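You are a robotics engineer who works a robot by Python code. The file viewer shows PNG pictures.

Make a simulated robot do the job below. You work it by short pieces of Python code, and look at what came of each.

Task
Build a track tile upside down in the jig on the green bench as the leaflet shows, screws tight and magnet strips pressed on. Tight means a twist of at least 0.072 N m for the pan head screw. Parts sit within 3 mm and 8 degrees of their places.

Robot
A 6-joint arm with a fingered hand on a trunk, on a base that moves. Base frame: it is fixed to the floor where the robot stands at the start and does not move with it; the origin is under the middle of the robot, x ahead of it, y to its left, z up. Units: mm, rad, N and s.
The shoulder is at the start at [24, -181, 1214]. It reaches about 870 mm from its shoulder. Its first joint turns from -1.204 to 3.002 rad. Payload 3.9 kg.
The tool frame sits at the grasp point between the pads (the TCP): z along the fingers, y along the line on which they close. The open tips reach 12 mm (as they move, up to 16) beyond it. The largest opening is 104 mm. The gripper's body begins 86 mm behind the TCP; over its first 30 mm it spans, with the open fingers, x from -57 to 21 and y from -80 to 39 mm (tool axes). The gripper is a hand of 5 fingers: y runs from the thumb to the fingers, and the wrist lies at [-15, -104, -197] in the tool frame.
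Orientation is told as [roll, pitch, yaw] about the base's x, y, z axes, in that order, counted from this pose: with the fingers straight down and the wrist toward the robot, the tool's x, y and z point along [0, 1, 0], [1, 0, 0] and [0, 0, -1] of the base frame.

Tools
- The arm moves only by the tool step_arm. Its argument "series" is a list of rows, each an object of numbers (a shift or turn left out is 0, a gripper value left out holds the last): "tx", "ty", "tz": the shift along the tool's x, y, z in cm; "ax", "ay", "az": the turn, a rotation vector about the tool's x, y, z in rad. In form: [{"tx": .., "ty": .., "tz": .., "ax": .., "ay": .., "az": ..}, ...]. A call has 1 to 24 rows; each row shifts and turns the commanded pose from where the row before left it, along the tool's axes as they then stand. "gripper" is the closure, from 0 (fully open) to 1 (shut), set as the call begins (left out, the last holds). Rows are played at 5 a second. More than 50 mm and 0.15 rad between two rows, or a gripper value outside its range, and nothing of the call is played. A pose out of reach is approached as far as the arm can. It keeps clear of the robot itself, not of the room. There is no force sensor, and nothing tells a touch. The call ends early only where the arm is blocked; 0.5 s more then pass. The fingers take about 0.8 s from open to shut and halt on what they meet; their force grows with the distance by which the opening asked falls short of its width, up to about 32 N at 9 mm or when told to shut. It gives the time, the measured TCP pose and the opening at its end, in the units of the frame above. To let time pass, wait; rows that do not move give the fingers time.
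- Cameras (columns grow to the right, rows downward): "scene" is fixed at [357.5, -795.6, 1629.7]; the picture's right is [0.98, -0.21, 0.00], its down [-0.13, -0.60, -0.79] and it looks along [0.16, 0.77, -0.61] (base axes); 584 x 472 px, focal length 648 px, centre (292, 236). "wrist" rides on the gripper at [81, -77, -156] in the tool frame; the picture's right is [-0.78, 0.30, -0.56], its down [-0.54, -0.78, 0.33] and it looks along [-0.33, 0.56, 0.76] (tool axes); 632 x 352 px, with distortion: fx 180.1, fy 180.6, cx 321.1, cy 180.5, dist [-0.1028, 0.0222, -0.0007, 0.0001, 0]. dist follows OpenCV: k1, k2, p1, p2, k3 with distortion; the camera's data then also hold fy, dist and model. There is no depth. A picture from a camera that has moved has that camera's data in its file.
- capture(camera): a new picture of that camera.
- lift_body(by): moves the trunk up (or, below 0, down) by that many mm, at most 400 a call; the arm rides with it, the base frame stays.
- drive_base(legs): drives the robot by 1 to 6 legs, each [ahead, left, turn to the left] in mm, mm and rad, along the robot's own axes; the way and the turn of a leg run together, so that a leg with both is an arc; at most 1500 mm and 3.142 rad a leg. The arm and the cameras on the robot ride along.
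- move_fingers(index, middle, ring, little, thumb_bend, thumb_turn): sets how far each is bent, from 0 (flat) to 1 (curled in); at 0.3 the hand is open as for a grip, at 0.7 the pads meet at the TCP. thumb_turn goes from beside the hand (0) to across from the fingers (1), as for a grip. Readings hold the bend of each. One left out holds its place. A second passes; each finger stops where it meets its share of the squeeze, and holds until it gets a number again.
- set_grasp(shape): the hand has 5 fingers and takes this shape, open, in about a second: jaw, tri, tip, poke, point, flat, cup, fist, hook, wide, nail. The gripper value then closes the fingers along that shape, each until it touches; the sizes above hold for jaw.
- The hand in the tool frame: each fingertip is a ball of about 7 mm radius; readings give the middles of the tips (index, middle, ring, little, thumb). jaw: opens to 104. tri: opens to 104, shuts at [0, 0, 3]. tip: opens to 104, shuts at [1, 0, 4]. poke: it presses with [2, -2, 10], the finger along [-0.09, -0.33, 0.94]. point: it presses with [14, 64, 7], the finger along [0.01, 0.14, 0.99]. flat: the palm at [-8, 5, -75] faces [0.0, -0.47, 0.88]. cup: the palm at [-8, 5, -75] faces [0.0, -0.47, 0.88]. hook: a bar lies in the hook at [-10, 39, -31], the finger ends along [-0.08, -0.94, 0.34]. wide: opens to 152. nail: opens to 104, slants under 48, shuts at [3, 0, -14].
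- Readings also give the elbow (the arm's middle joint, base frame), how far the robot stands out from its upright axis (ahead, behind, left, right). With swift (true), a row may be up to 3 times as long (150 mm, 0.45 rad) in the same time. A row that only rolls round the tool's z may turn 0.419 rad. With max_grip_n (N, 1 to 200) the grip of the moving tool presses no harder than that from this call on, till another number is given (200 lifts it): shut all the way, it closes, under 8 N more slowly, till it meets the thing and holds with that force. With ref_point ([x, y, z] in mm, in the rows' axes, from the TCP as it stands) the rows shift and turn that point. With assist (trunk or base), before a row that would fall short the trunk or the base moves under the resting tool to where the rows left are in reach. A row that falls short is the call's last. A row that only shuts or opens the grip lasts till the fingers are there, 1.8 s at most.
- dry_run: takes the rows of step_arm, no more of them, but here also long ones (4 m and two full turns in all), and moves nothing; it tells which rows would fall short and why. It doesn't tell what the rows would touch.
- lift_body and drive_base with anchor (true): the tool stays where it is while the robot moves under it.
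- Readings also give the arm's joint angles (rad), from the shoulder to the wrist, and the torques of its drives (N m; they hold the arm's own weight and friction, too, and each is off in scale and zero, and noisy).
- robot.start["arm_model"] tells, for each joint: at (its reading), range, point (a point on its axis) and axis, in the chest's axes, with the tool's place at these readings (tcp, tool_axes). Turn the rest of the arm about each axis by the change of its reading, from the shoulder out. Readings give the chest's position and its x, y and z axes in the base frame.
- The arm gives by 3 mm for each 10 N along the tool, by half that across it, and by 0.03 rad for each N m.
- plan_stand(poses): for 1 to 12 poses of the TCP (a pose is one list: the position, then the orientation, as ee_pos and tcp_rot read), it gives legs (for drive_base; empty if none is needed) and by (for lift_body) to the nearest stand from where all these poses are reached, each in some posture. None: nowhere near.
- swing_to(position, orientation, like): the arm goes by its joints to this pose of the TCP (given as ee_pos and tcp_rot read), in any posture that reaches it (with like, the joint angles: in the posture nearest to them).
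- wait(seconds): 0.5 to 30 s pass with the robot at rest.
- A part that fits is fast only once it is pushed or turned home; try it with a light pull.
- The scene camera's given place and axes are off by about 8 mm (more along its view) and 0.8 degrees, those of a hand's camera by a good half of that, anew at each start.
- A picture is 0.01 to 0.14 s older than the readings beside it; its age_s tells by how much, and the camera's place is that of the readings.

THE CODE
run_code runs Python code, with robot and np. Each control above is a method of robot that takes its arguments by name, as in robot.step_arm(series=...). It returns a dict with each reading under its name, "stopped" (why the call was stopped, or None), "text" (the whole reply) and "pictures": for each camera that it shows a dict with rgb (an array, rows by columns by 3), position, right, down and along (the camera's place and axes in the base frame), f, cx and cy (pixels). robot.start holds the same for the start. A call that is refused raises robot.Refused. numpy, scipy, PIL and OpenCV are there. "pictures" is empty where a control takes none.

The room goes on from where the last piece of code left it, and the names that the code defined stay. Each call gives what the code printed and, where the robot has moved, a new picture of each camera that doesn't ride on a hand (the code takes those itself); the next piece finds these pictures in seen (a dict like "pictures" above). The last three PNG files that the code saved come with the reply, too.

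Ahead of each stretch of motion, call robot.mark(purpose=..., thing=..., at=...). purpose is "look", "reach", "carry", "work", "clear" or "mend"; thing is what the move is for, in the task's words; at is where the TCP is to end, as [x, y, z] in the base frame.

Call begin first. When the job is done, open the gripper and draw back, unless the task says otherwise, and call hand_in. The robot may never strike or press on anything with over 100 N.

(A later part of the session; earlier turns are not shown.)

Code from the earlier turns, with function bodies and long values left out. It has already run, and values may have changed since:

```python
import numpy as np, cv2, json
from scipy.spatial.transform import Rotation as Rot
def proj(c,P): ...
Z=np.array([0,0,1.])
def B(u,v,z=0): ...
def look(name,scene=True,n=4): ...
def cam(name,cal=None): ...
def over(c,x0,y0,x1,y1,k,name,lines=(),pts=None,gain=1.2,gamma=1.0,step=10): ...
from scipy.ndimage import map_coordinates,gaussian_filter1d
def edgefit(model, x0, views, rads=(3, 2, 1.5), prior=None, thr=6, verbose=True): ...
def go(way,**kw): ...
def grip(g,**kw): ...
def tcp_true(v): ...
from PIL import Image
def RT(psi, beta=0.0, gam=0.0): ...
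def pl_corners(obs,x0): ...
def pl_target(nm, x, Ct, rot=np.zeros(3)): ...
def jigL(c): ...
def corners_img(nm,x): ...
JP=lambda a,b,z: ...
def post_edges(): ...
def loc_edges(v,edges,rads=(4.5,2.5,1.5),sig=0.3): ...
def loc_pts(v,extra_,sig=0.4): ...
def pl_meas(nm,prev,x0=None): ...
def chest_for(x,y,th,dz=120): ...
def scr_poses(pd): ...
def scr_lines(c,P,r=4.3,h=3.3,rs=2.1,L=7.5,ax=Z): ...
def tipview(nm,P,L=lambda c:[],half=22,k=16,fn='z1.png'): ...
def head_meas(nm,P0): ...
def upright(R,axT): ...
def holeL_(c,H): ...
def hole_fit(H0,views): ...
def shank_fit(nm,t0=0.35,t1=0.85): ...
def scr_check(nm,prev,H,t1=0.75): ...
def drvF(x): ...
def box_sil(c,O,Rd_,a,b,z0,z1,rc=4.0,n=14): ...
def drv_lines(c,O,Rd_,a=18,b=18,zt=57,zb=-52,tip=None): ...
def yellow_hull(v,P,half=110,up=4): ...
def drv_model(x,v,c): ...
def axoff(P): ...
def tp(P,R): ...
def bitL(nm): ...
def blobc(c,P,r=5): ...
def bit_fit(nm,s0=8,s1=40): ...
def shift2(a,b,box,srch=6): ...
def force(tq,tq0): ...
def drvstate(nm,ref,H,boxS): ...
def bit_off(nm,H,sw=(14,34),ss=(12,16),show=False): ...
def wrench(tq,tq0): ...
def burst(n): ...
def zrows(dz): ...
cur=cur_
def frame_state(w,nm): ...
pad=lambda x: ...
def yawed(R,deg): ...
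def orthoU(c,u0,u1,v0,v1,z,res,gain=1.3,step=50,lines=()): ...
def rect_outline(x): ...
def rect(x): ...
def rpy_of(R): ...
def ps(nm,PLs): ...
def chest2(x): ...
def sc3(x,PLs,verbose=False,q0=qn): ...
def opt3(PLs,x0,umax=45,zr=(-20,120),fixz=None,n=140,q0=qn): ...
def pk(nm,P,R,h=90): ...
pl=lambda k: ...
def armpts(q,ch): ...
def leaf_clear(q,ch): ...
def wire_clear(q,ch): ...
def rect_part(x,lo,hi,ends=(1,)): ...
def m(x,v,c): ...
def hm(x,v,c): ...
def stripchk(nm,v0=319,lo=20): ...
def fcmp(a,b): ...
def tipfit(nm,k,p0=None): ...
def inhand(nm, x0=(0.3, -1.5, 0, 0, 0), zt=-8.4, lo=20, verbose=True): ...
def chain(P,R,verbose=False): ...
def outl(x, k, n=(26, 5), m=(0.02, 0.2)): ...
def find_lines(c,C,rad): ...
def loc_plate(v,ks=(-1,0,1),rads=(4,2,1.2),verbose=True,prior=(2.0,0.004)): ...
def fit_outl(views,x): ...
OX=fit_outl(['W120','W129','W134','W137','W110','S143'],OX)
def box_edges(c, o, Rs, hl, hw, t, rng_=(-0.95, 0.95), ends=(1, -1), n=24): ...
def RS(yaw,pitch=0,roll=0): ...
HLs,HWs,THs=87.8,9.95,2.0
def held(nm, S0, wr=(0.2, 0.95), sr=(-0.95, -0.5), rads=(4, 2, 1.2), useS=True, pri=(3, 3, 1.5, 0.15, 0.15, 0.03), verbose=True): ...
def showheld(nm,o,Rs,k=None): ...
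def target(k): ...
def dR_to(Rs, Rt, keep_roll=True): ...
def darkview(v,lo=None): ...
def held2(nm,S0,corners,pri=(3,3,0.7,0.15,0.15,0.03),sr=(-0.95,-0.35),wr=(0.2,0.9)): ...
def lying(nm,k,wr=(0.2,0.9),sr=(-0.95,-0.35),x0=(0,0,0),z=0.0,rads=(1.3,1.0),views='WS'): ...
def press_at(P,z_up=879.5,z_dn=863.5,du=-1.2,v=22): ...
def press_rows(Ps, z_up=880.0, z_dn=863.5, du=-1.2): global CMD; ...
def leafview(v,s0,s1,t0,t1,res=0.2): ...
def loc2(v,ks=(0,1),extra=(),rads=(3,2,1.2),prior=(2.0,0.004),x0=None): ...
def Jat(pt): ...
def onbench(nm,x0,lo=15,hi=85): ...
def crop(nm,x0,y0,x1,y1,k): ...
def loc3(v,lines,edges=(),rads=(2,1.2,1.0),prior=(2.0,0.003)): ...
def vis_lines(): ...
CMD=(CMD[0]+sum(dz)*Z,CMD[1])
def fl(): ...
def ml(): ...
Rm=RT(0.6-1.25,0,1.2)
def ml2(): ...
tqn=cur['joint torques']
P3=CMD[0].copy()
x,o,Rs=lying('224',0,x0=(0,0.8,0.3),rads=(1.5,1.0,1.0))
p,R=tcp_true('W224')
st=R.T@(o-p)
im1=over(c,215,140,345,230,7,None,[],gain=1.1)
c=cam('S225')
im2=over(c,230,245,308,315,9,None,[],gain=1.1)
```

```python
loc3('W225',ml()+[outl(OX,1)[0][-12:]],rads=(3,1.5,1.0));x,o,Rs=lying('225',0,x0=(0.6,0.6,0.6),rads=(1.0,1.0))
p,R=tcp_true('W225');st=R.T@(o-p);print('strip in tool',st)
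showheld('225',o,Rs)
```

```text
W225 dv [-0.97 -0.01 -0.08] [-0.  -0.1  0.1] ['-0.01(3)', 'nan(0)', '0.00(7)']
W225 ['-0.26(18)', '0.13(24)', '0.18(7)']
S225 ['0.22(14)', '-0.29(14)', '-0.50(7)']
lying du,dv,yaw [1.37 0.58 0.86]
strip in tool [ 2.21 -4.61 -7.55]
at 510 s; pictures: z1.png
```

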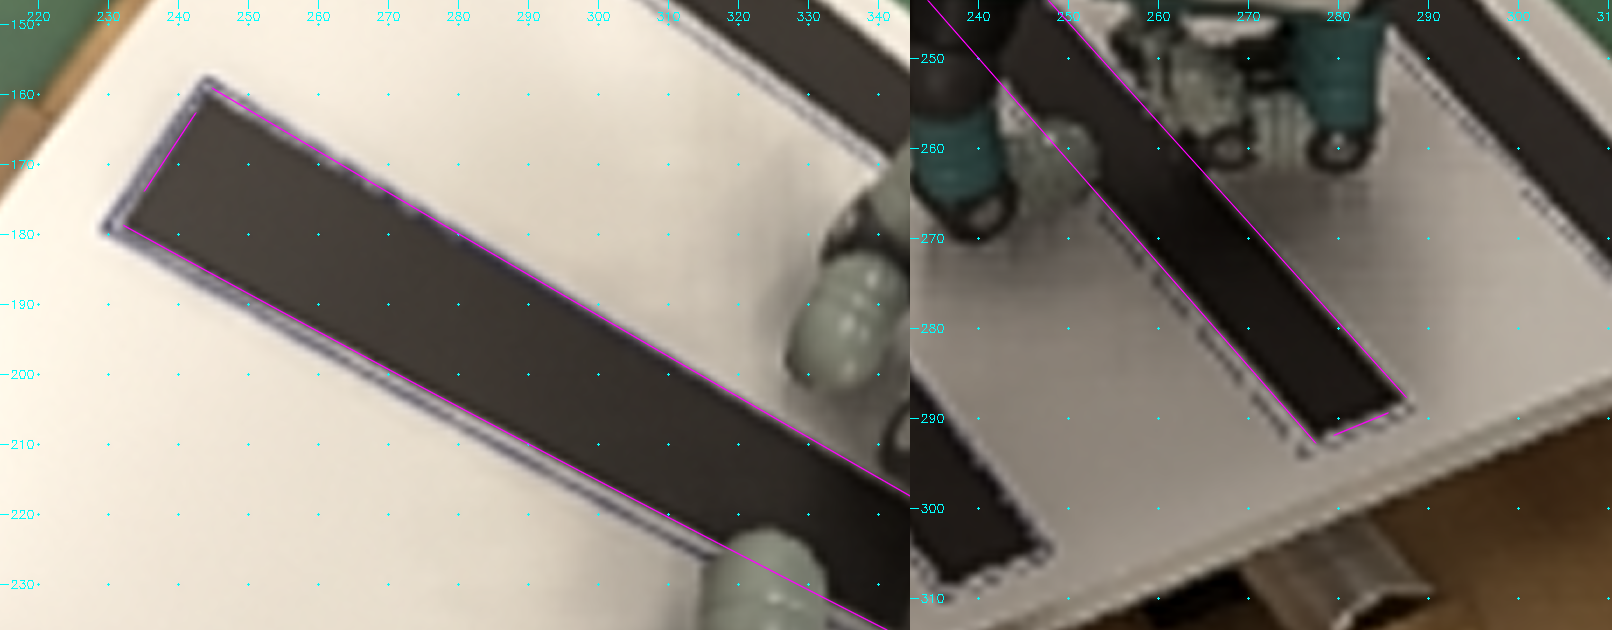

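```python
go([(CMD[0]+B(-6.6,-3,0),Rm)],v=3,hold=1)
tqn=cur['joint torques']
def mid(nm,x0):
    look(nm);loc3('W'+nm,[outl(OX,0)[0][-10:],outl(OX,1)[0][-12:],outl(OX,-1)[0][-16:],outl(OX,-1)[1]],rads=(3,1.5,1.0));x,o,Rs=lying(nm,0,x0=x0,rads=(1.5,1.0,1.0))
    p,R=tcp_true('W'+nm);st=R.T@(o-p);print('strip in tool',st,'open',cur['opening'],cur['fingertips'][0]);showheld(nm,o,Rs);return x,st
x,st=mid('226',(1.3,0.6,0.8))
d=4.4-st[1]
go([(CMD[0]+B(-d,0,0),Rm)],v=1.5,hold=1)
print(d,force(cur['joint torques'],tqn)[0])
x,st=mid('227',(0.6,0.6,0.5))
```

```text
t 511.0 stop None pos [479.6, 83.2, 872.8] uv [479.9 -81.5 872.8] rpy [0.003, -0.024, 0.329] open 24.7
   q [0.499, 0.609, 0.0, 1.372, 0.677, -1.211, -0.175] tq [12.13, 13.07, 0.95, 4.03, -0.75, 0.42, 0.13] elbow uv [  91.   38. 1012.]
   err uvz [ 0.8  0.7 -0.4] rot mrad [ 3.  -3.1  0.4]
W226 dv [-1.13 -0.27 -1.09] [-0.  -0.2 -0.3] ['-0.06(4)', '0.04(7)', '0.03(16)', '0.03(5)']
W226 ['-0.15(24)', '0.10(24)', '0.12(7)']
S226 ['0.19(14)', '-0.31(14)', '-0.49(7)']
lying du,dv,yaw [1.61 0.49 0.95]
strip in tool [ 4.72  2.39 -7.3 ] open 24.7 [2.8, 20.0, -14.4]
t 512.1 stop None pos [476.8, 81.4, 872.9] uv [476.7 -82.3 872.9] rpy [0.003, -0.021, 0.328] open 24.6
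   q [0.492, 0.614, 0.0, 1.377, 0.681, -1.21, -0.173] tq [11.5, 11.86, 0.85, 3.91, -0.58, 0.42, 0.13] elbow uv [  88.   35. 1012.]
   err uvz [-0.4 -0.1 -0.3] rot mrad [ 3.  -0.1 -0.6]
2.0088503763744896 [-0.88 -1.16  1.58]
W227 dv [-0.4   0.33  0.33] [-0.  -0.  -0.2] ['nan(0)', '-0.02(7)', '0.00(16)', '0.02(5)']
W227 ['0.07(22)', '-0.04(19)', '-0.03(7)']
S227 ['0.08(14)', '-0.17(14)', '-0.01(7)']
lying du,dv,yaw [0.16 1.78 1.26]
strip in tool [ 7.35  3.09 -7.25] open 24.6 [2.7, 19.3, -14.3]
at 512 s; pictures: scene, z1.png
```

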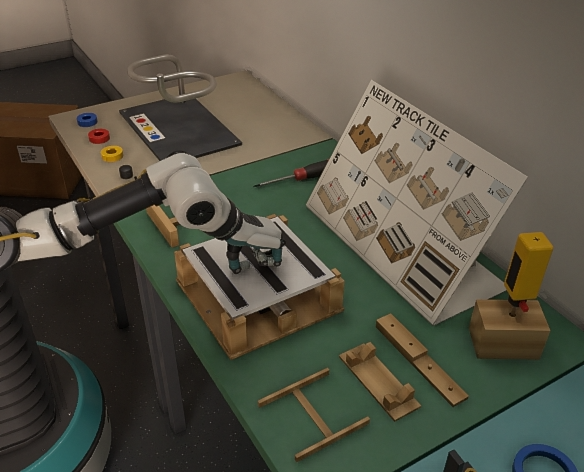

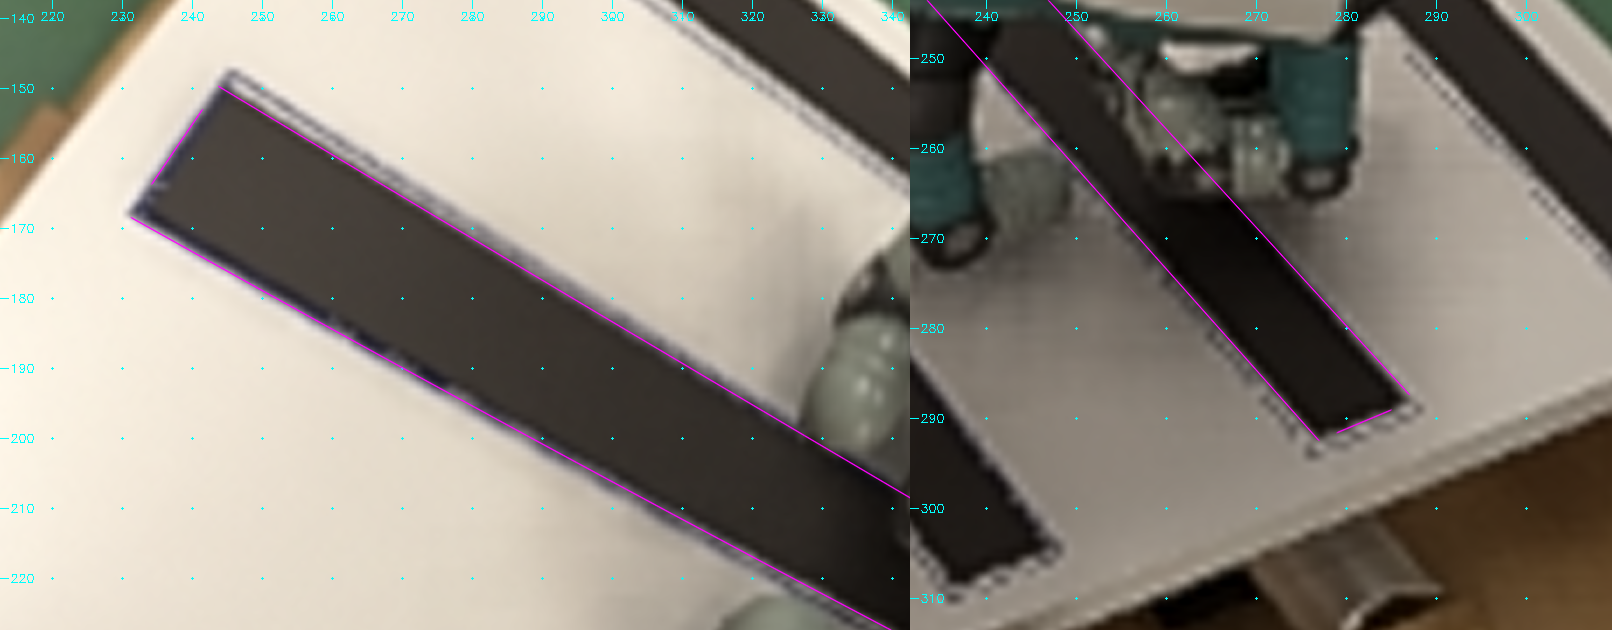

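```python
Rm=RT(0.6+1.2,0,1.2)
Pn=CMD[0]+B(4.6,4.0,0);Pn[2]=872.4
robot.mark(purpose='mend',thing='magnet strip',at=[float(x) for x in Pn])
go([(Pn+B(0,0,1.5),Rm),(Pn,Rm)],v=3,w=0.03,blend=0.5)
x,st=mid('228',(0.2,1.5,1.26))
grip(0.87,max_grip_n=8,n=5)
x,st=mid('229',(0.2,1.5,1.26))
```

```text
t 513.3 stop None pos [481.0, 86.7, 872.9] uv [482.4 -78.7 872.9] rpy [-0.001, -0.026, 0.369] open 24.6
   q [0.515, 0.604, 0.0, 1.354, 0.698, -1.215, -0.227] tq [11.86, 11.63, 0.88, 4.0, -0.54, 0.52, 0.12] elbow uv [  93.   36. 1012.]
   err uvz [ 0.7 -0.5  0.5] rot mrad [-0.8 -5.1 -2.4]
W228 dv [ 0.01  0.08 -0.1 ] [-0.1 -0.   0.1] ['nan(0)', '-0.03(6)', '-0.00(16)', '0.00(5)']
W228 ['0.07(24)', '0.02(19)', '-0.01(7)']
S228 ['0.02(14)', '-0.23(14)', '-0.00(7)']
lying du,dv,yaw [0.01 1.84 1.24]
strip in tool [ 3.25 -2.   -7.48] open 24.6 [2.7, 19.3, -14.3]
t 514.9 stop None pos [481.8, 87.3, 871.3] uv [483.3 -78.4 871.3] rpy [0.001, -0.026, 0.369] open 10.0
   q [0.515, 0.604, 0.0, 1.353, 0.698, -1.213, -0.229] tq [11.58, 12.83, 1.03, 3.54, -0.68, 0.26, 0.09] elbow uv [  93.   36. 1012.]
   tips [[4.4, 9.1, -15.5], [-8.7, -3.1, -55.6], [-24.9, -7.1, -62.8], [-35.2, -7.5, -68.7], [3.0, -9.6, -17.7]] [0.75, 0.99, 1.0, 1.0, 1.0, 1.0]
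W229 dv [-0.11  1.04  0.62] [-0.  -0.  -0.9] ['nan(0)', '-0.02(6)', '-0.00(16)', '0.01(5)']
W229 ['-0.05(12)', '0.06(17)', '-0.02(7)']
S229 ['-0.48(6)', '0.22(13)', '-0.21(5)']
lying du,dv,yaw [-0.78  2.32  1.52]
strip in tool [ 3.22 -3.28 -8.13] open 10.0 [4.4, 9.1, -15.5]
at 515 s; pictures: scene, z1.png
```

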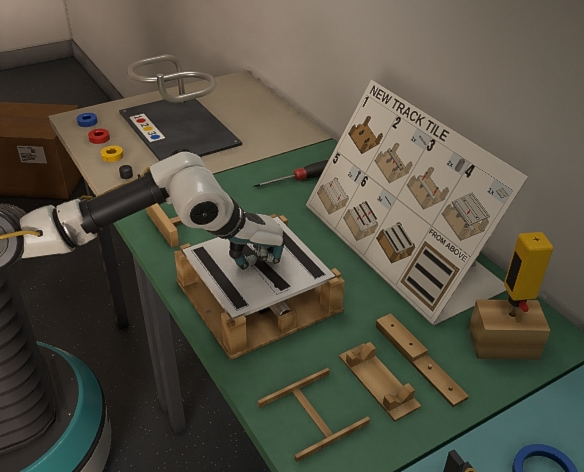

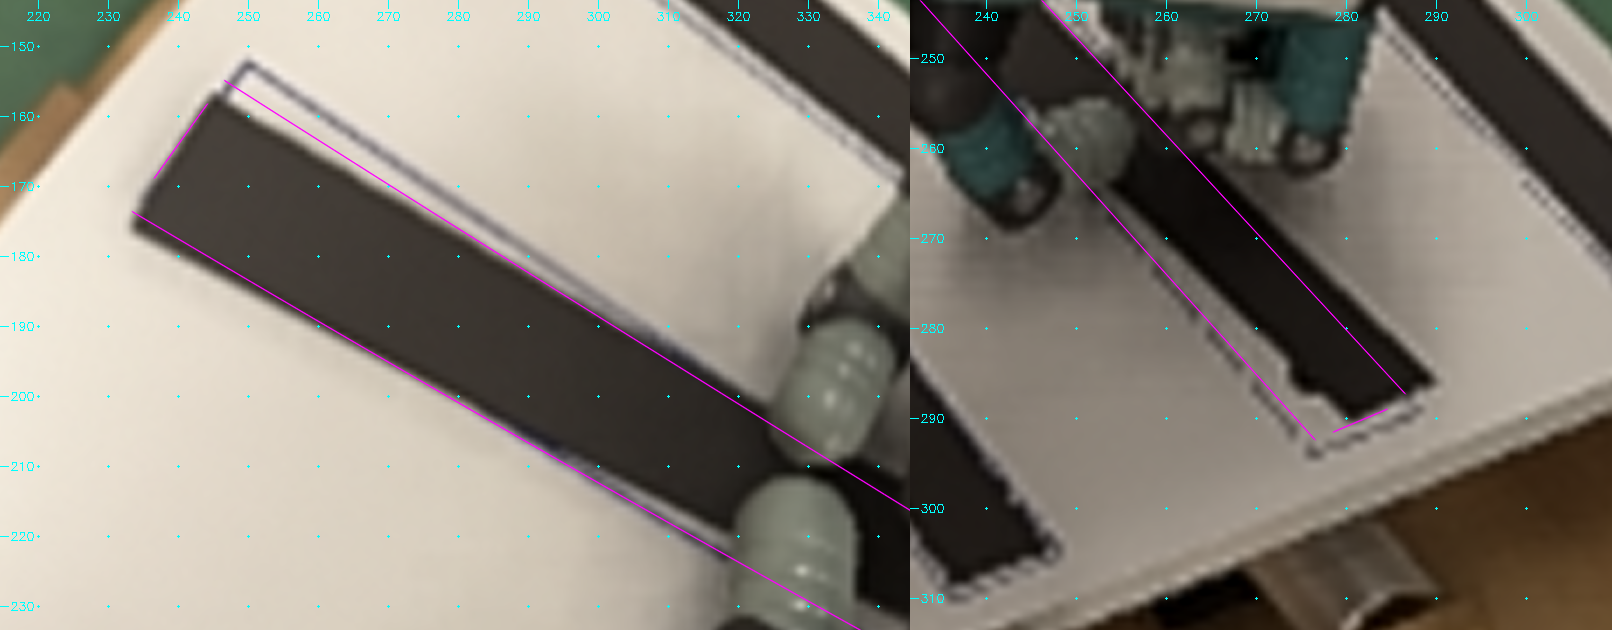

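```python
x,o,Rs=lying('229',0,x0=(1.3,2.3,4.3),rads=(2.5,1.3,1.0))
p,R=tcp_true('W229');print('strip in tool',R.T@(o-p))
showheld('229',o,Rs)
```

```text
W229 ['0.21(22)', '-0.21(23)', '0.09(7)']
S229 ['0.23(14)', '-0.27(12)', '-0.20(7)']
lying du,dv,yaw [1.91 2.46 4.77]
strip in tool [ 3.31 -0.59 -8.06]
at 515 s; pictures: z1.png
```

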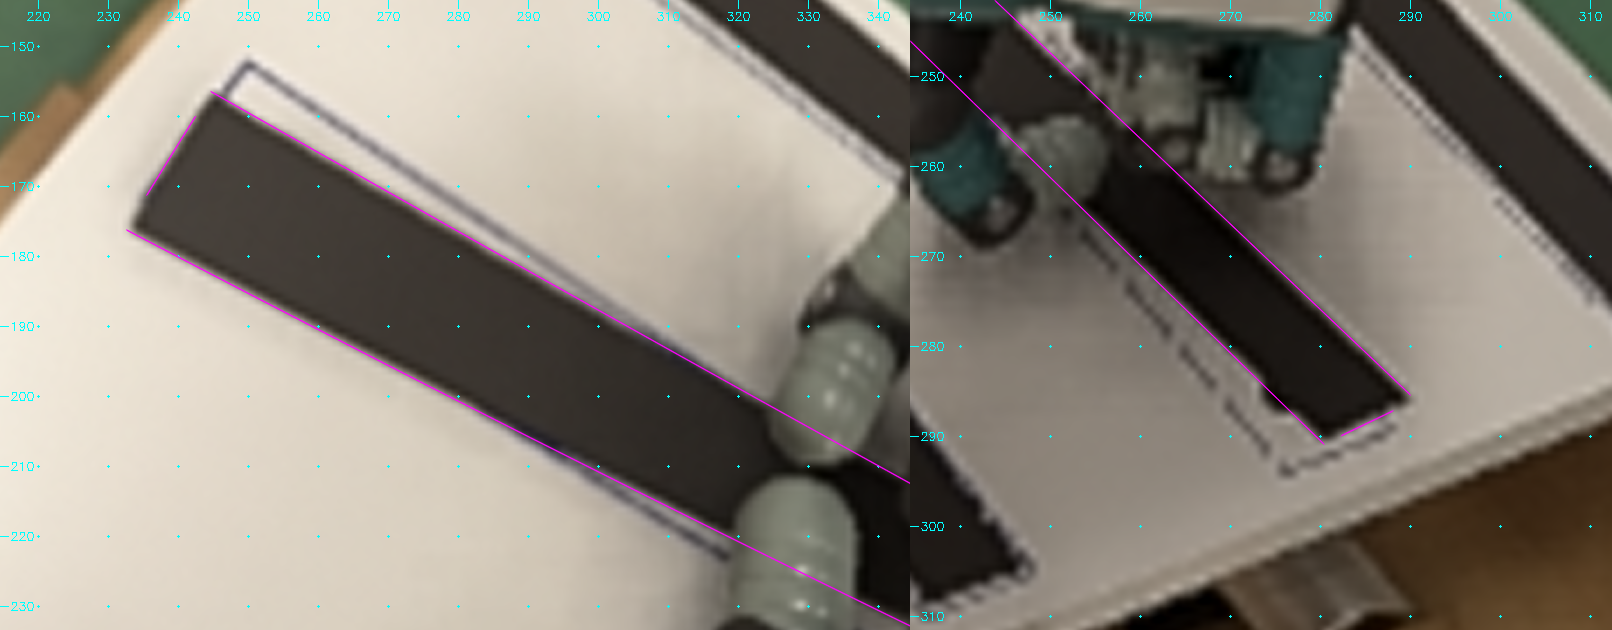

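```python
tqn=cur['joint torques']
Pobj=CMD[0]+CMD[1]@np.array([3.3,-0.6,-8])
Rm=RT(1.8-4.8,0,1.2)
Pn=Pobj+B(-1.9,-3.2,0)-Rm@np.array([3.3,-0.6,-8])
go([(Pn,Rm)],v=1.5,w=0.03,hold=1)
print(force(cur['joint torques'],tqn)[0])
look('230')
def show0(nm):
    c=cam('W'+nm);im1=over(c,215,135,345,225,7,None,[],gain=1.1)
    c=cam('S'+nm);im2=over(c,230,245,308,315,9,None,[],gain=1.1)
    Image.fromarray(np.concatenate([im1,im2],1)).save('z2.png')
def dark_score(nm,k,x):
    # mean darkness inside the strip against just outside, both views
    T,Rt=target(k);o=T+Rt[:,0]*x[1]-Rt[:,1]*x[0]+2*Z;Rs=Rot.from_rotvec(Z*np.radians(x[2])).as_matrix()@Rt;s=0
    for v,rg in(('W',(0.25,0.97)),('S',(-0.97,-0.4))):
        c=CC[v];g=GG[v];t=np.linspace(*rg,14)*HLs
        P=np.concatenate([o+t[:,None]*Rs[:,0]+w*Rs[:,1] for w in(-8.6,8.6)]+[o+np.sign(rg[0])*86.5*Rs[:,0]+np.linspace(-7,7,8)[:,None]*Rs[:,1]])
        uv=proj(c,P);s+=map_coordinates(g,[uv[:,1],uv[:,0]],order=1).mean()/g[150:300,220:340].mean()
    return s
from scipy.ndimage import map_coordinates
def coarse(nm,k,xc,span=(6,4,5)):
    global CC,GG
    CC={v:cam(v+nm) for v in'WS'};GG={v:CC[v]['rgb'].astype(float).mean(2) for v in'WS'}
    G=[(dark_score(nm,k,(a,b,c_)),a,b,c_) for a in xc[0]+np.arange(-span[0],span[0]+.1,1.) for b in xc[1]+np.arange(-span[1],span[1]+.1,1.) for c_ in xc[2]+np.arange(-span[2],span[2]+.1,0.6)]
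    G=np.array(sorted(G)[:8]);return G[:,1:].mean(0)
def mid(nm,xc,k=0,take=True):
    if take: look(nm)
    L=[outl(OX,j)[0][-14:] for j in(-1,0,1) if j!=k]+[outl(OX,j)[1] for j in(-1,0,1) if j!=k]
    loc3('W'+nm,L,rads=(3,1.5,1.0))
    x0=coarse(nm,k,xc);print('coarse',x0)
    x,o,Rs=lying(nm,k,x0=x0,rads=(1.2,1.0,1.0))
    p,R=tcp_true('W'+nm);st=R.T@(o-p);print('strip in tool',st,'open',cur['opening'],cur['fingertips'][0],cur['fingertips'][4]);showheld(nm,o,Rs);return x,st
x,st=mid('230',(1,1,2.4),take=False)
```

```text
t 516.3 stop None pos [482.0, 83.9, 873.2] uv [482.4 -81.6 873.2] rpy [-0.002, -0.029, 0.29] open 13.3
   q [0.497, 0.597, 0.0, 1.375, 0.637, -1.201, -0.131] tq [9.56, 13.33, 0.86, 2.68, -1.58, -0.17, 0.06] elbow uv [  90.   43. 1009.]
   err uvz [ 2.9 -0.2  0.8] rot mrad [-2.4 -7.9  2.3]
[2.52 1.17 1.69]
W230 dv [ 0.36 -0.15 -0.2 ] [-0.1  0.1 -0.8] ['0.01(14)', '-0.01(8)', '-0.02(5)', '0.28(3)']
coarse [1.12 2.   4.75]
W230 ['0.12(23)', '-0.19(23)', '0.19(7)']
S230 ['0.14(14)', '-0.27(13)', '-0.21(7)']
lying du,dv,yaw [1.79 2.33 4.76]
strip in tool [ 6.36 -0.08 -7.2 ] open 13.3 [2.8, 12.0, -14.8] [2.9, -12.2, -17.7]
at 516 s; pictures: scene, z1.png
```

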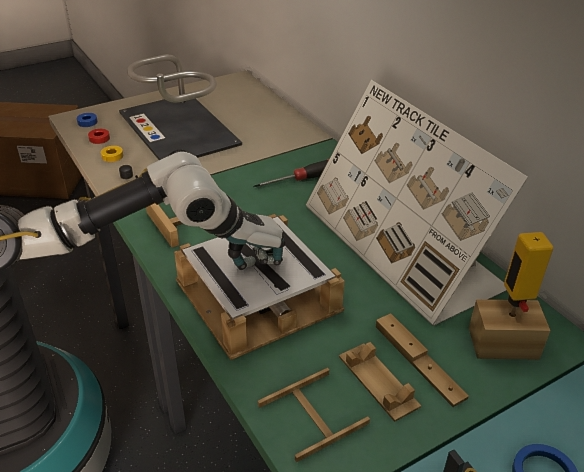

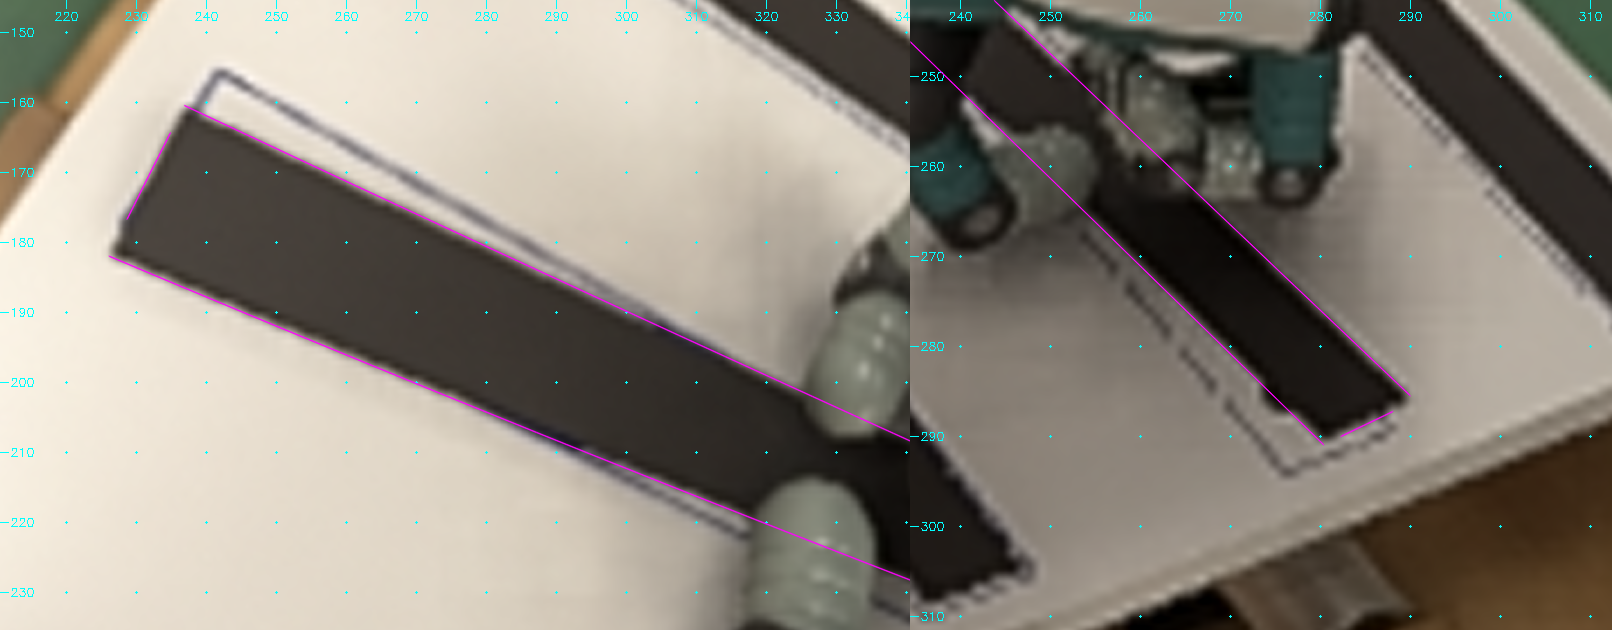

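```python
def spt(k,x,s):
    T,Rt=target(k);o=T+Rt[:,0]*x[1]-Rt[:,1]*x[0];Rs=Rot.from_rotvec(Z*np.radians(x[2])).as_matrix()@Rt;return o+s*Rs[:,0]
def dark_score(nm,k,x):
    T,Rt=target(k);o=T+Rt[:,0]*x[1]-Rt[:,1]*x[0]+2*Z;Rs=Rot.from_rotvec(Z*np.radians(x[2])).as_matrix()@Rt;s=0
    for v,rg in RG.items():
        c=CC[v];g=GG[v];t=np.linspace(*rg,14)*HLs
        P=np.concatenate([o+t[:,None]*Rs[:,0]+w*Rs[:,1] for w in(-8.6,8.6)]+[o+(1 if v=='W' else -1)*86.5*Rs[:,0]+np.linspace(-7,7,8)[:,None]*Rs[:,1]])
        uv=proj(c,P);s+=map_coordinates(g,[uv[:,1],uv[:,0]],order=1).mean()/g[150:300,220:340].mean()
    return s
def mid(nm,xc,k=0,take=True,wr=(0.25,0.95),sr=(-0.95,-0.4),span=(4,3,3.6)):
    global RG
    if take: look(nm)
    RG={'W':wr}
    if sr: RG['S']=sr
    L=[outl(OX,j)[0][-14:] for j in(-1,0,1) if j!=k]+[outl(OX,j)[1] for j in(-1,0,1) if j!=k]
    loc3('W'+nm,L,rads=(3,1.5,1.0))
    x0=coarse(nm,k,xc,span)
    x,o,Rs=lying(nm,k,x0=x0,rads=(1.2,1.0,1.0),wr=wr,sr=sr or (-.95,-.4),views='WS' if sr else 'W')
    p,R=tcp_true('W'+nm);s=(p+R@np.array([2,0,-7.5])-o)@Rs[:,0];st=R.T@(o+s*Rs[:,0]-p)
    print('ends +v,-v: %.1f %.1f'%(x[0]-1.532*x[2],x[0]+1.532*x[2]),'s %.1f'%s,'strip in tool',st,'open',cur['opening'],cur['fingertips'][0],cur['fingertips'][4])
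    out=[]
    for c,box in((cam('W'+nm),None),(cam('S'+nm),None)):
        Ls=[proj(c,C) for C in box_edges(c,o,Rs,HLs,HWs,THs,(-1,1))]
        if c['rgb'].shape[1]>600:
            m=proj(c,o+Rs[:,0]*(s+88)/2)[0].astype(int);out.append(over(c,m[0]-75,m[1]-52,m[0]+75,m[1]+53,6,None,Ls,gain=1.1))
        else:
            m=proj(c,o-Rs[:,0]*25)[0].astype(int);out.append(over(c,m[0]-45,m[1]-45,m[0]+45,m[1]+45,7,None,Ls,gain=1.1))
    Image.fromarray(np.concatenate(out,1)).save('z1.png')
    return x,st
Rm=RT(3.0,0,1.2)
Pn=spt(0,x,-52)-Rm@np.array([2,-0.5,0]);Pn[2]=873.3
robot.mark(purpose='mend',thing='magnet strip',at=[float(v) for v in Pn+B(-9,0,0)])
go([(CMD[0]+9*Z,CMD[1])],v=6,show=False)
go([(Pn+9*Z,Rm),(Pn+5.5*Z,Rm)],v=20,blend=2,gripper=0.765,hold=1)
x,st=mid('231',x,wr=(-0.3,0.95),sr=None,span=(1,1,0.6))
```

```text
t 519.4 stop None pos [502.7, 40.9, 876.8] uv [ 487.6 -129.1  876.8] rpy [0.001, -0.028, 0.39] open 24.7
   q [0.642, 0.653, 0.0, 1.133, 0.791, -1.187, -0.403] tq [14.17, 15.65, 0.75, 5.29, -0.7, 0.66, 0.21] elbow uv [ 117.   26. 1041.]
   err uvz [ 0.3 -0.1 -2. ] rot mrad [ 1.4 -7.  -2.3]
W231 dv [-1.06 -1.2  -0.07] [-0.2 -0.   0.1] ['0.00(14)', '-0.02(8)', 'nan(0)', '0.12(1)']
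W231 ['0.20(23)', '-0.09(23)', '-0.01(7)']
lying du,dv,yaw [1.76 2.   4.74]
ends +v,-v: -5.5 9.0 s -52.2 strip in tool [ 1.94 -1.31 -3.51] open 24.7 [2.1, 19.3, -13.5] [1.5, -20.1, -14.4]
at 519 s; pictures: scene, z1.png
```

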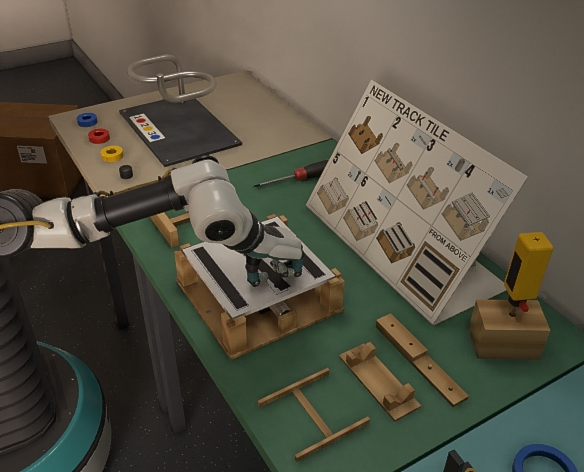

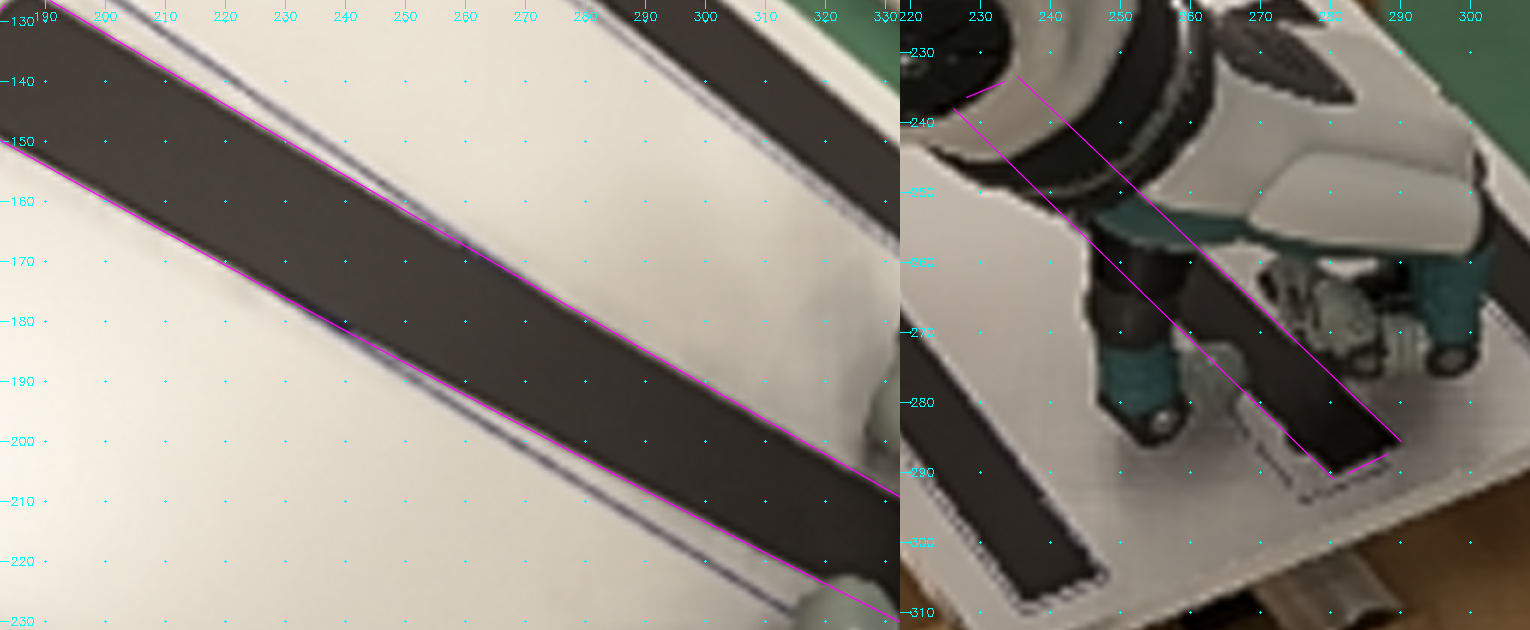

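```python
Pn=CMD[0].copy();Pn[2]=873.9
go([(Pn+B(-0.5,0,0),Rm),(Pn+B(-4.3,0,0),Rm),(Pn+B(-9.6,-2,0),Rm)],v=3,blend=0.5,hold=1)
x,st=mid('232',(-0.5,1.5,2.2),wr=(-0.3,0.95),sr=None,span=(3,3,3))
```

```text
t 521.3 stop None pos [494.8, 34.4, 873.3] uv [ 477.9 -132.6  873.3] rpy [0.001, -0.028, 0.388] open 24.7
   q [0.599, 0.675, 0.0, 1.168, 0.817, -1.176, -0.389] tq [12.34, 13.93, 0.91, 4.22, -0.66, 0.32, 0.14] elbow uv [ 102.   22. 1038.]
   err uvz [ 0.3 -1.6 -0.6] rot mrad [ 1.4 -7.  -4.3]
W232 dv [-0.34 -0.42 -0.42] [-0.2 -0.  -1. ] ['-0.01(14)', '0.01(6)', 'nan(0)', '0.03(1)']
W232 ['0.00(16)', '-0.02(17)', 'nan(0)']
lying du,dv,yaw [ -1.63 -18.81   2.08]
ends +v,-v: -4.8 1.5 s -33.7 strip in tool [ 1.99  2.52 -7.09] open 24.7 [2.1, 19.3, -13.5] [1.5, -20.1, -14.4]
at 521 s; pictures: scene, z1.png
```

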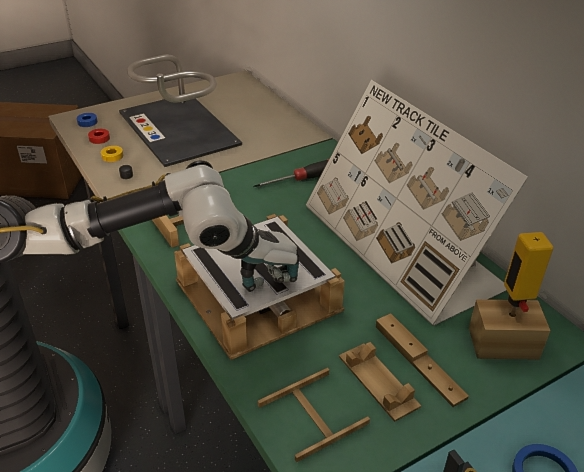

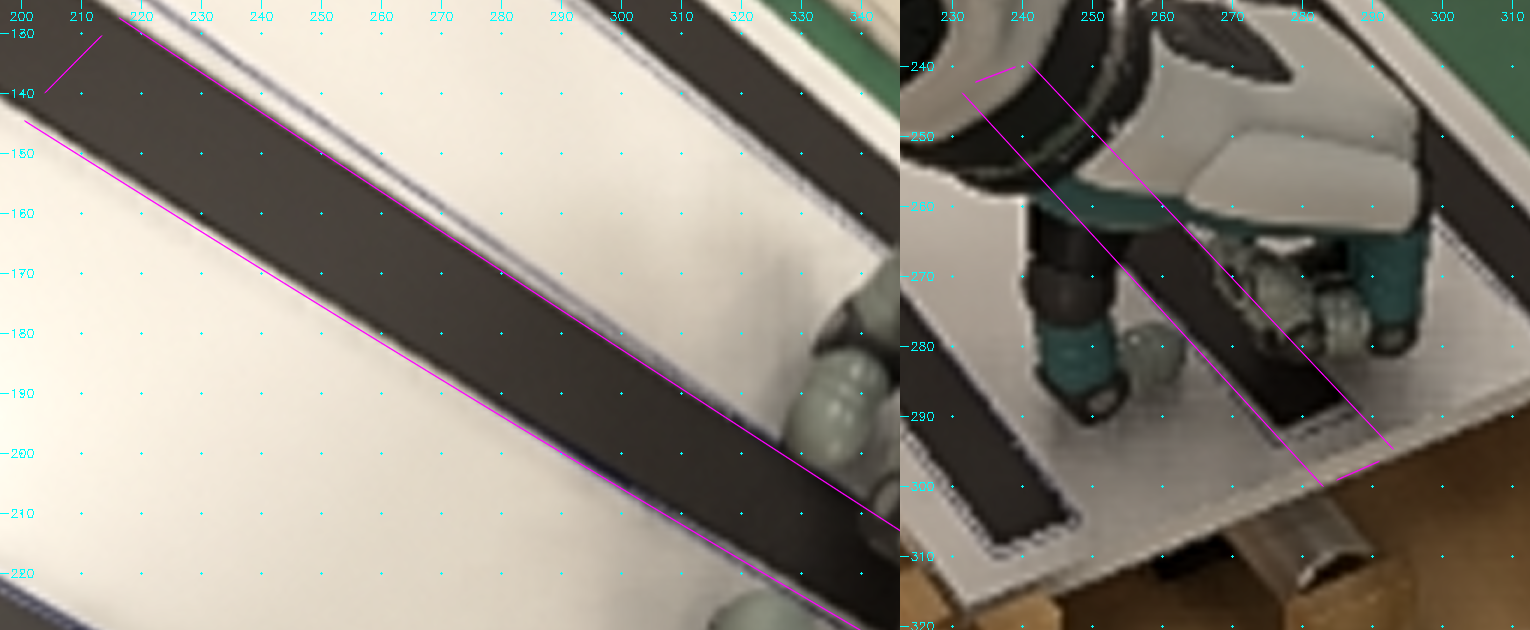

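```python
def lying2(nm,k,x0,wr=(0.2,0.9),sr=(-0.95,-0.35),rads=(1.5,1.0,1.0),views='WS',pri=(3,1.0,3)):
    T,Rt=target(k)
    def P(x): return T+Rt[:,0]*x[1]-Rt[:,1]*x[0],Rot.from_rotvec(Z*np.radians(x[2])).as_matrix()@Rt
    def m(x,v,c):
        o,Rs=P(x);return box_edges(c,o,Rs,HLs,HWs,THs,wr,(1,)) if v[0]=='W' else box_edges(c,o,Rs,HLs,HWs,THs,sr,(-1,),14)
    x=edgefit(m,x0,[a+nm for a in views],rads=rads,thr=4,prior=pri);print('lying du,dv,yaw',x.round(2),'ends +v,-v: %.1f %.1f'%(x[0]-1.532*x[2],x[0]+1.532*x[2]));return x,*P(x)
x,o,Rs=lying2('232',0,(-2.3,2.5,2.1),wr=(-0.3,0.95),sr=(-0.98,-0.85),rads=(2.5,1.5,1.0))
c=cam('W232');im1=over(c,150,85,290,190,6,None,[proj(c,C) for C in box_edges(c,o,Rs,HLs,HWs,THs,(-1,1))]+[proj(c,outl(OX,0)[2])],gain=1.1)
c=cam('S232');im2=over(c,260,270,305,315,14,None,[proj(c,C) for C in box_edges(c,o,Rs,HLs,HWs,THs,(-1,1))],gain=1.1)
Image.fromarray(np.concatenate([im1,im2],1)).save('z1.png')
```

```text
W232 ['0.20(24)', '-0.20(24)', '0.12(7)']
S232 ['0.10(14)', '-0.40(14)', '-0.29(7)']
lying du,dv,yaw [-1.59  1.94  2.17] ends +v,-v: -4.9 1.7
at 521 s; pictures: z1.png
```

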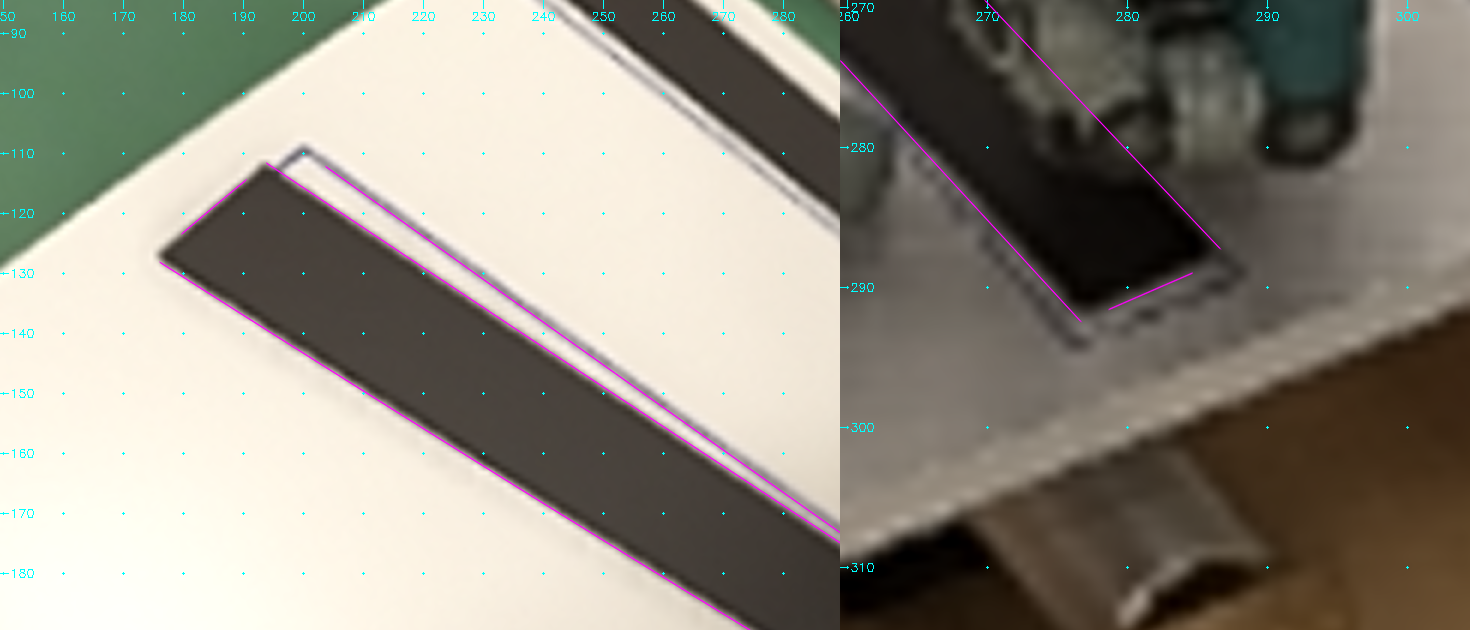

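```python
Rm=RT(1.5,0,1.2)
Pn=spt(0,x,60)-Rm@np.array([2,-1.5,0]);Pn[2]=879.5
robot.mark(purpose='mend',thing='magnet strip',at=[float(v) for v in Pn+B(7,0,-6)])
go([(CMD[0]+B(3,0,9),CMD[1]),(Pn+3.5*Z,Rm),(Pn,Rm)],v=28,blend=3,hold=1)
look('233')
def locall(nm,k=0):
    L=[outl(OX,j)[0][-14:] for j in(-1,0,1) if j!=k]+[outl(OX,j)[1] for j in(-1,0,1) if j!=k]
    E=[]
    for j,xx in KN.items():
        if j!=k:
            T,Rt=target(j);o=T+Rt[:,0]*xx[1]-Rt[:,1]*xx[0];Rs=Rot.from_rotvec(Z*np.radians(xx[2])).as_matrix()@Rt
            E+=box_edges(cam('W'+nm),o,Rs,HLs,HWs,THs,(0.3,0.95),(1,))
    loc3('W'+nm,L,E,rads=(2.5,1.5,1.0))
KN={-1:(1.0,0.3,0.1),1:(1.04,-0.47,-0.33)}
locall('233')
x,o,Rs=lying2('233',0,x,wr=(0.75,0.97),sr=(-0.95,0.2),rads=(1.5,1.0))
def rel(nm,o,Rs):
    p,R=tcp_true('W'+nm);s=(p+R@np.array([2,0,-7.5])-o)@Rs[:,0];st=R.T@(o+s*Rs[:,0]-p);print('s %.1f'%s,'strip in tool',st.round(2),'open',cur['opening'],cur['fingertips'][0],cur['fingertips'][4]);return s,st
s,st=rel('233',o,Rs)
def show2(nm,o,Rs):
    c=cam('W'+nm);m=proj(c,o+Rs[:,0]*70)[0].astype(int);im1=over(c,m[0]-55,m[1]-45,m[0]+55,m[1]+45,7,None,[proj(c,C) for C in box_edges(c,o,Rs,HLs,HWs,THs,(-1,1))],gain=1.1)
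    c=cam('S'+nm);m=proj(c,o-Rs[:,0]*35)[0].astype(int);im2=over(c,m[0]-39,m[1]-35,m[0]+39,m[1]+35,9,None,[proj(c,C) for C in box_edges(c,o,Rs,HLs,HWs,THs,(-1,1))],gain=1.1)
    Image.fromarray(np.concatenate([im1,im2],1)).save('z1.png')
show2('233',o,Rs)
```

```text
t 523.1 stop None pos [455.3, 142.2, 879.3] uv [476.7 -17.8 879.3] rpy [0.0, -0.023, 0.369] open 24.5
   q [0.435, 0.517, 0.0, 1.56, 0.576, -1.293, -0.098] tq [13.67, 11.54, 0.86, 4.93, -1.15, 0.59, 0.13] elbow uv [ 82.  68. 986.]
   err uvz [-0.4 -0.1 -0.2] rot mrad [ 0.1 -2.1  2.8]
W233 dv [ 0.27  0.32 -1.02] [ 1.9 -3.1 -0. ] ['0.05(14)', '0.71(2)', '0.36(2)', '0.70(1)', '-0.82(14)', '0.11(24)', '0.14(7)', '0.39(18)', '-0.13(18)', '-0.00(7)']
W233 ['0.20(24)', '-0.15(24)', '0.03(7)']
S233 ['0.19(14)', '-0.21(14)', '-0.19(7)']
lying du,dv,yaw [-1.83  2.48  2.37] ends +v,-v: -5.5 1.8
s 59.4 strip in tool [ 1.94 -2.44 -3.47] open 24.5 [1.2, 19.4, -13.8] [1.5, -20.1, -14.4]
at 523 s; pictures: scene, z1.png
```

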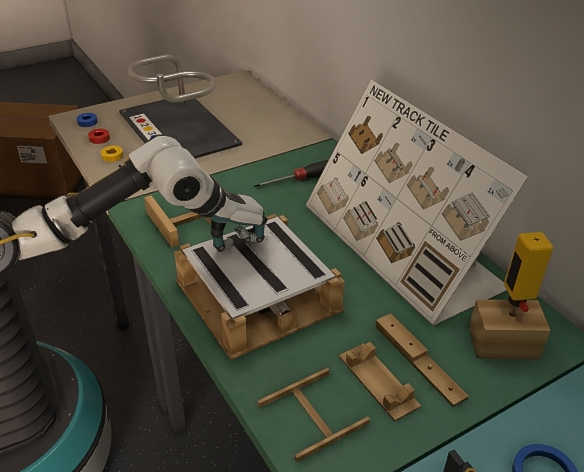

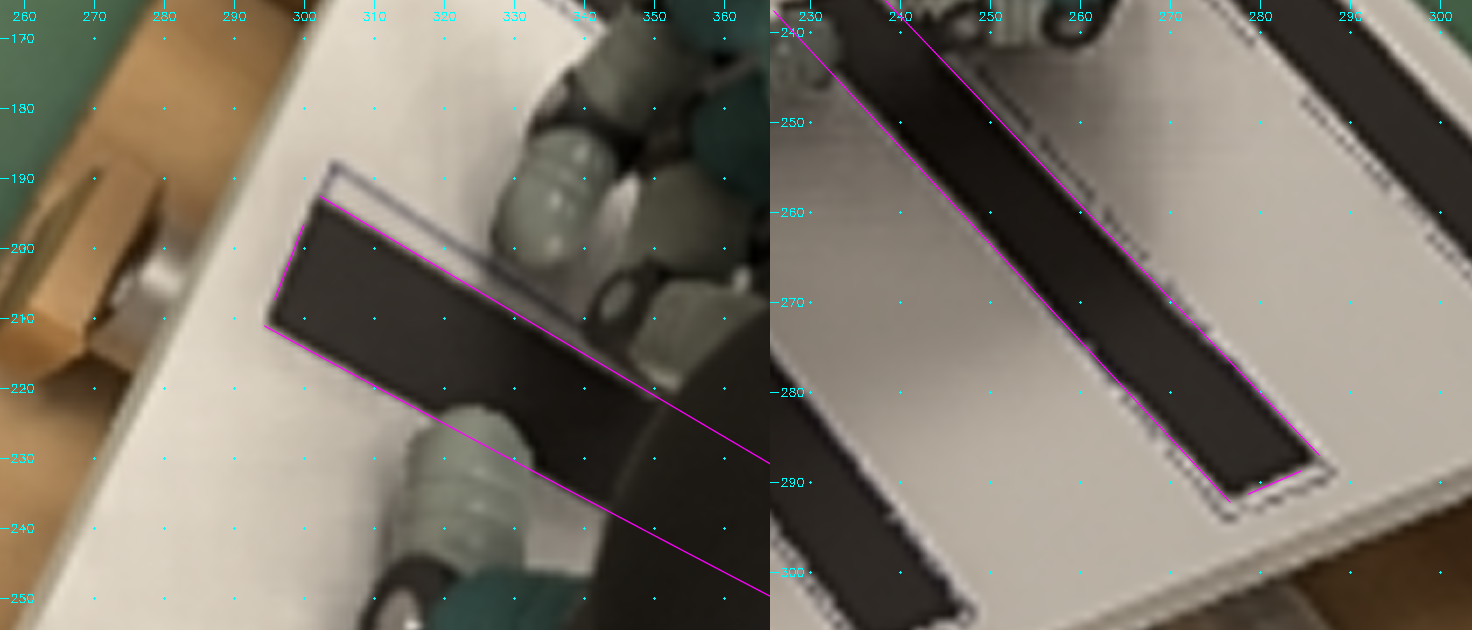

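```python
Pn=CMD[0].copy();Pn[2]=874.3
go([(Pn+B(-0.3,0,0),Rm),(Pn+B(2.3,0,0),Rm),(Pn+B(6.3,-1,0),Rm)],v=3,blend=0.5,hold=1)
look('234');locall('234')
x,o,Rs=lying2('234',0,(0.5,2.2,0.5),wr=(0.75,0.97),sr=(-0.95,0.2),rads=(2,1.3,1.0))
s,st=rel('234',o,Rs);show2('234',o,Rs)
```

```text
t 524.8 stop None pos [461.9, 143.9, 873.1] uv [483.4 -18.4 873.1] rpy [0.0, -0.023, 0.369] open 24.5
   q [0.456, 0.501, 0.0, 1.518, 0.564, -1.281, -0.117] tq [12.25, 10.32, 0.87, 4.59, -0.77, 0.53, 0.14] elbow uv [ 89.  72. 988.]
   err uvz [ 0.1  0.3 -1.2] rot mrad [ 0.1 -2.1  2.8]
W234 dv [ 0.2  -0.07 -0.1 ] [ 1.5 -2.4  0.2] ['0.03(14)', '0.52(3)', '0.34(3)', '0.62(2)', '-1.09(7)', '0.16(24)', '0.17(7)', '0.27(15)', '-0.27(13)', '-0.06(7)']
W234 ['0.10(24)', '-0.00(24)', '-0.00(7)']
S234 ['-0.06(14)', '-0.12(14)', '-0.20(7)']
lying du,dv,yaw [-0.01  2.42  1.47] ends +v,-v: -2.3 2.3
s 58.7 strip in tool [ 1.96 -5.86 -8.  ] open 24.5 [1.2, 19.4, -13.8] [1.5, -20.1, -14.4]
at 525 s; pictures: scene, z1.png
```

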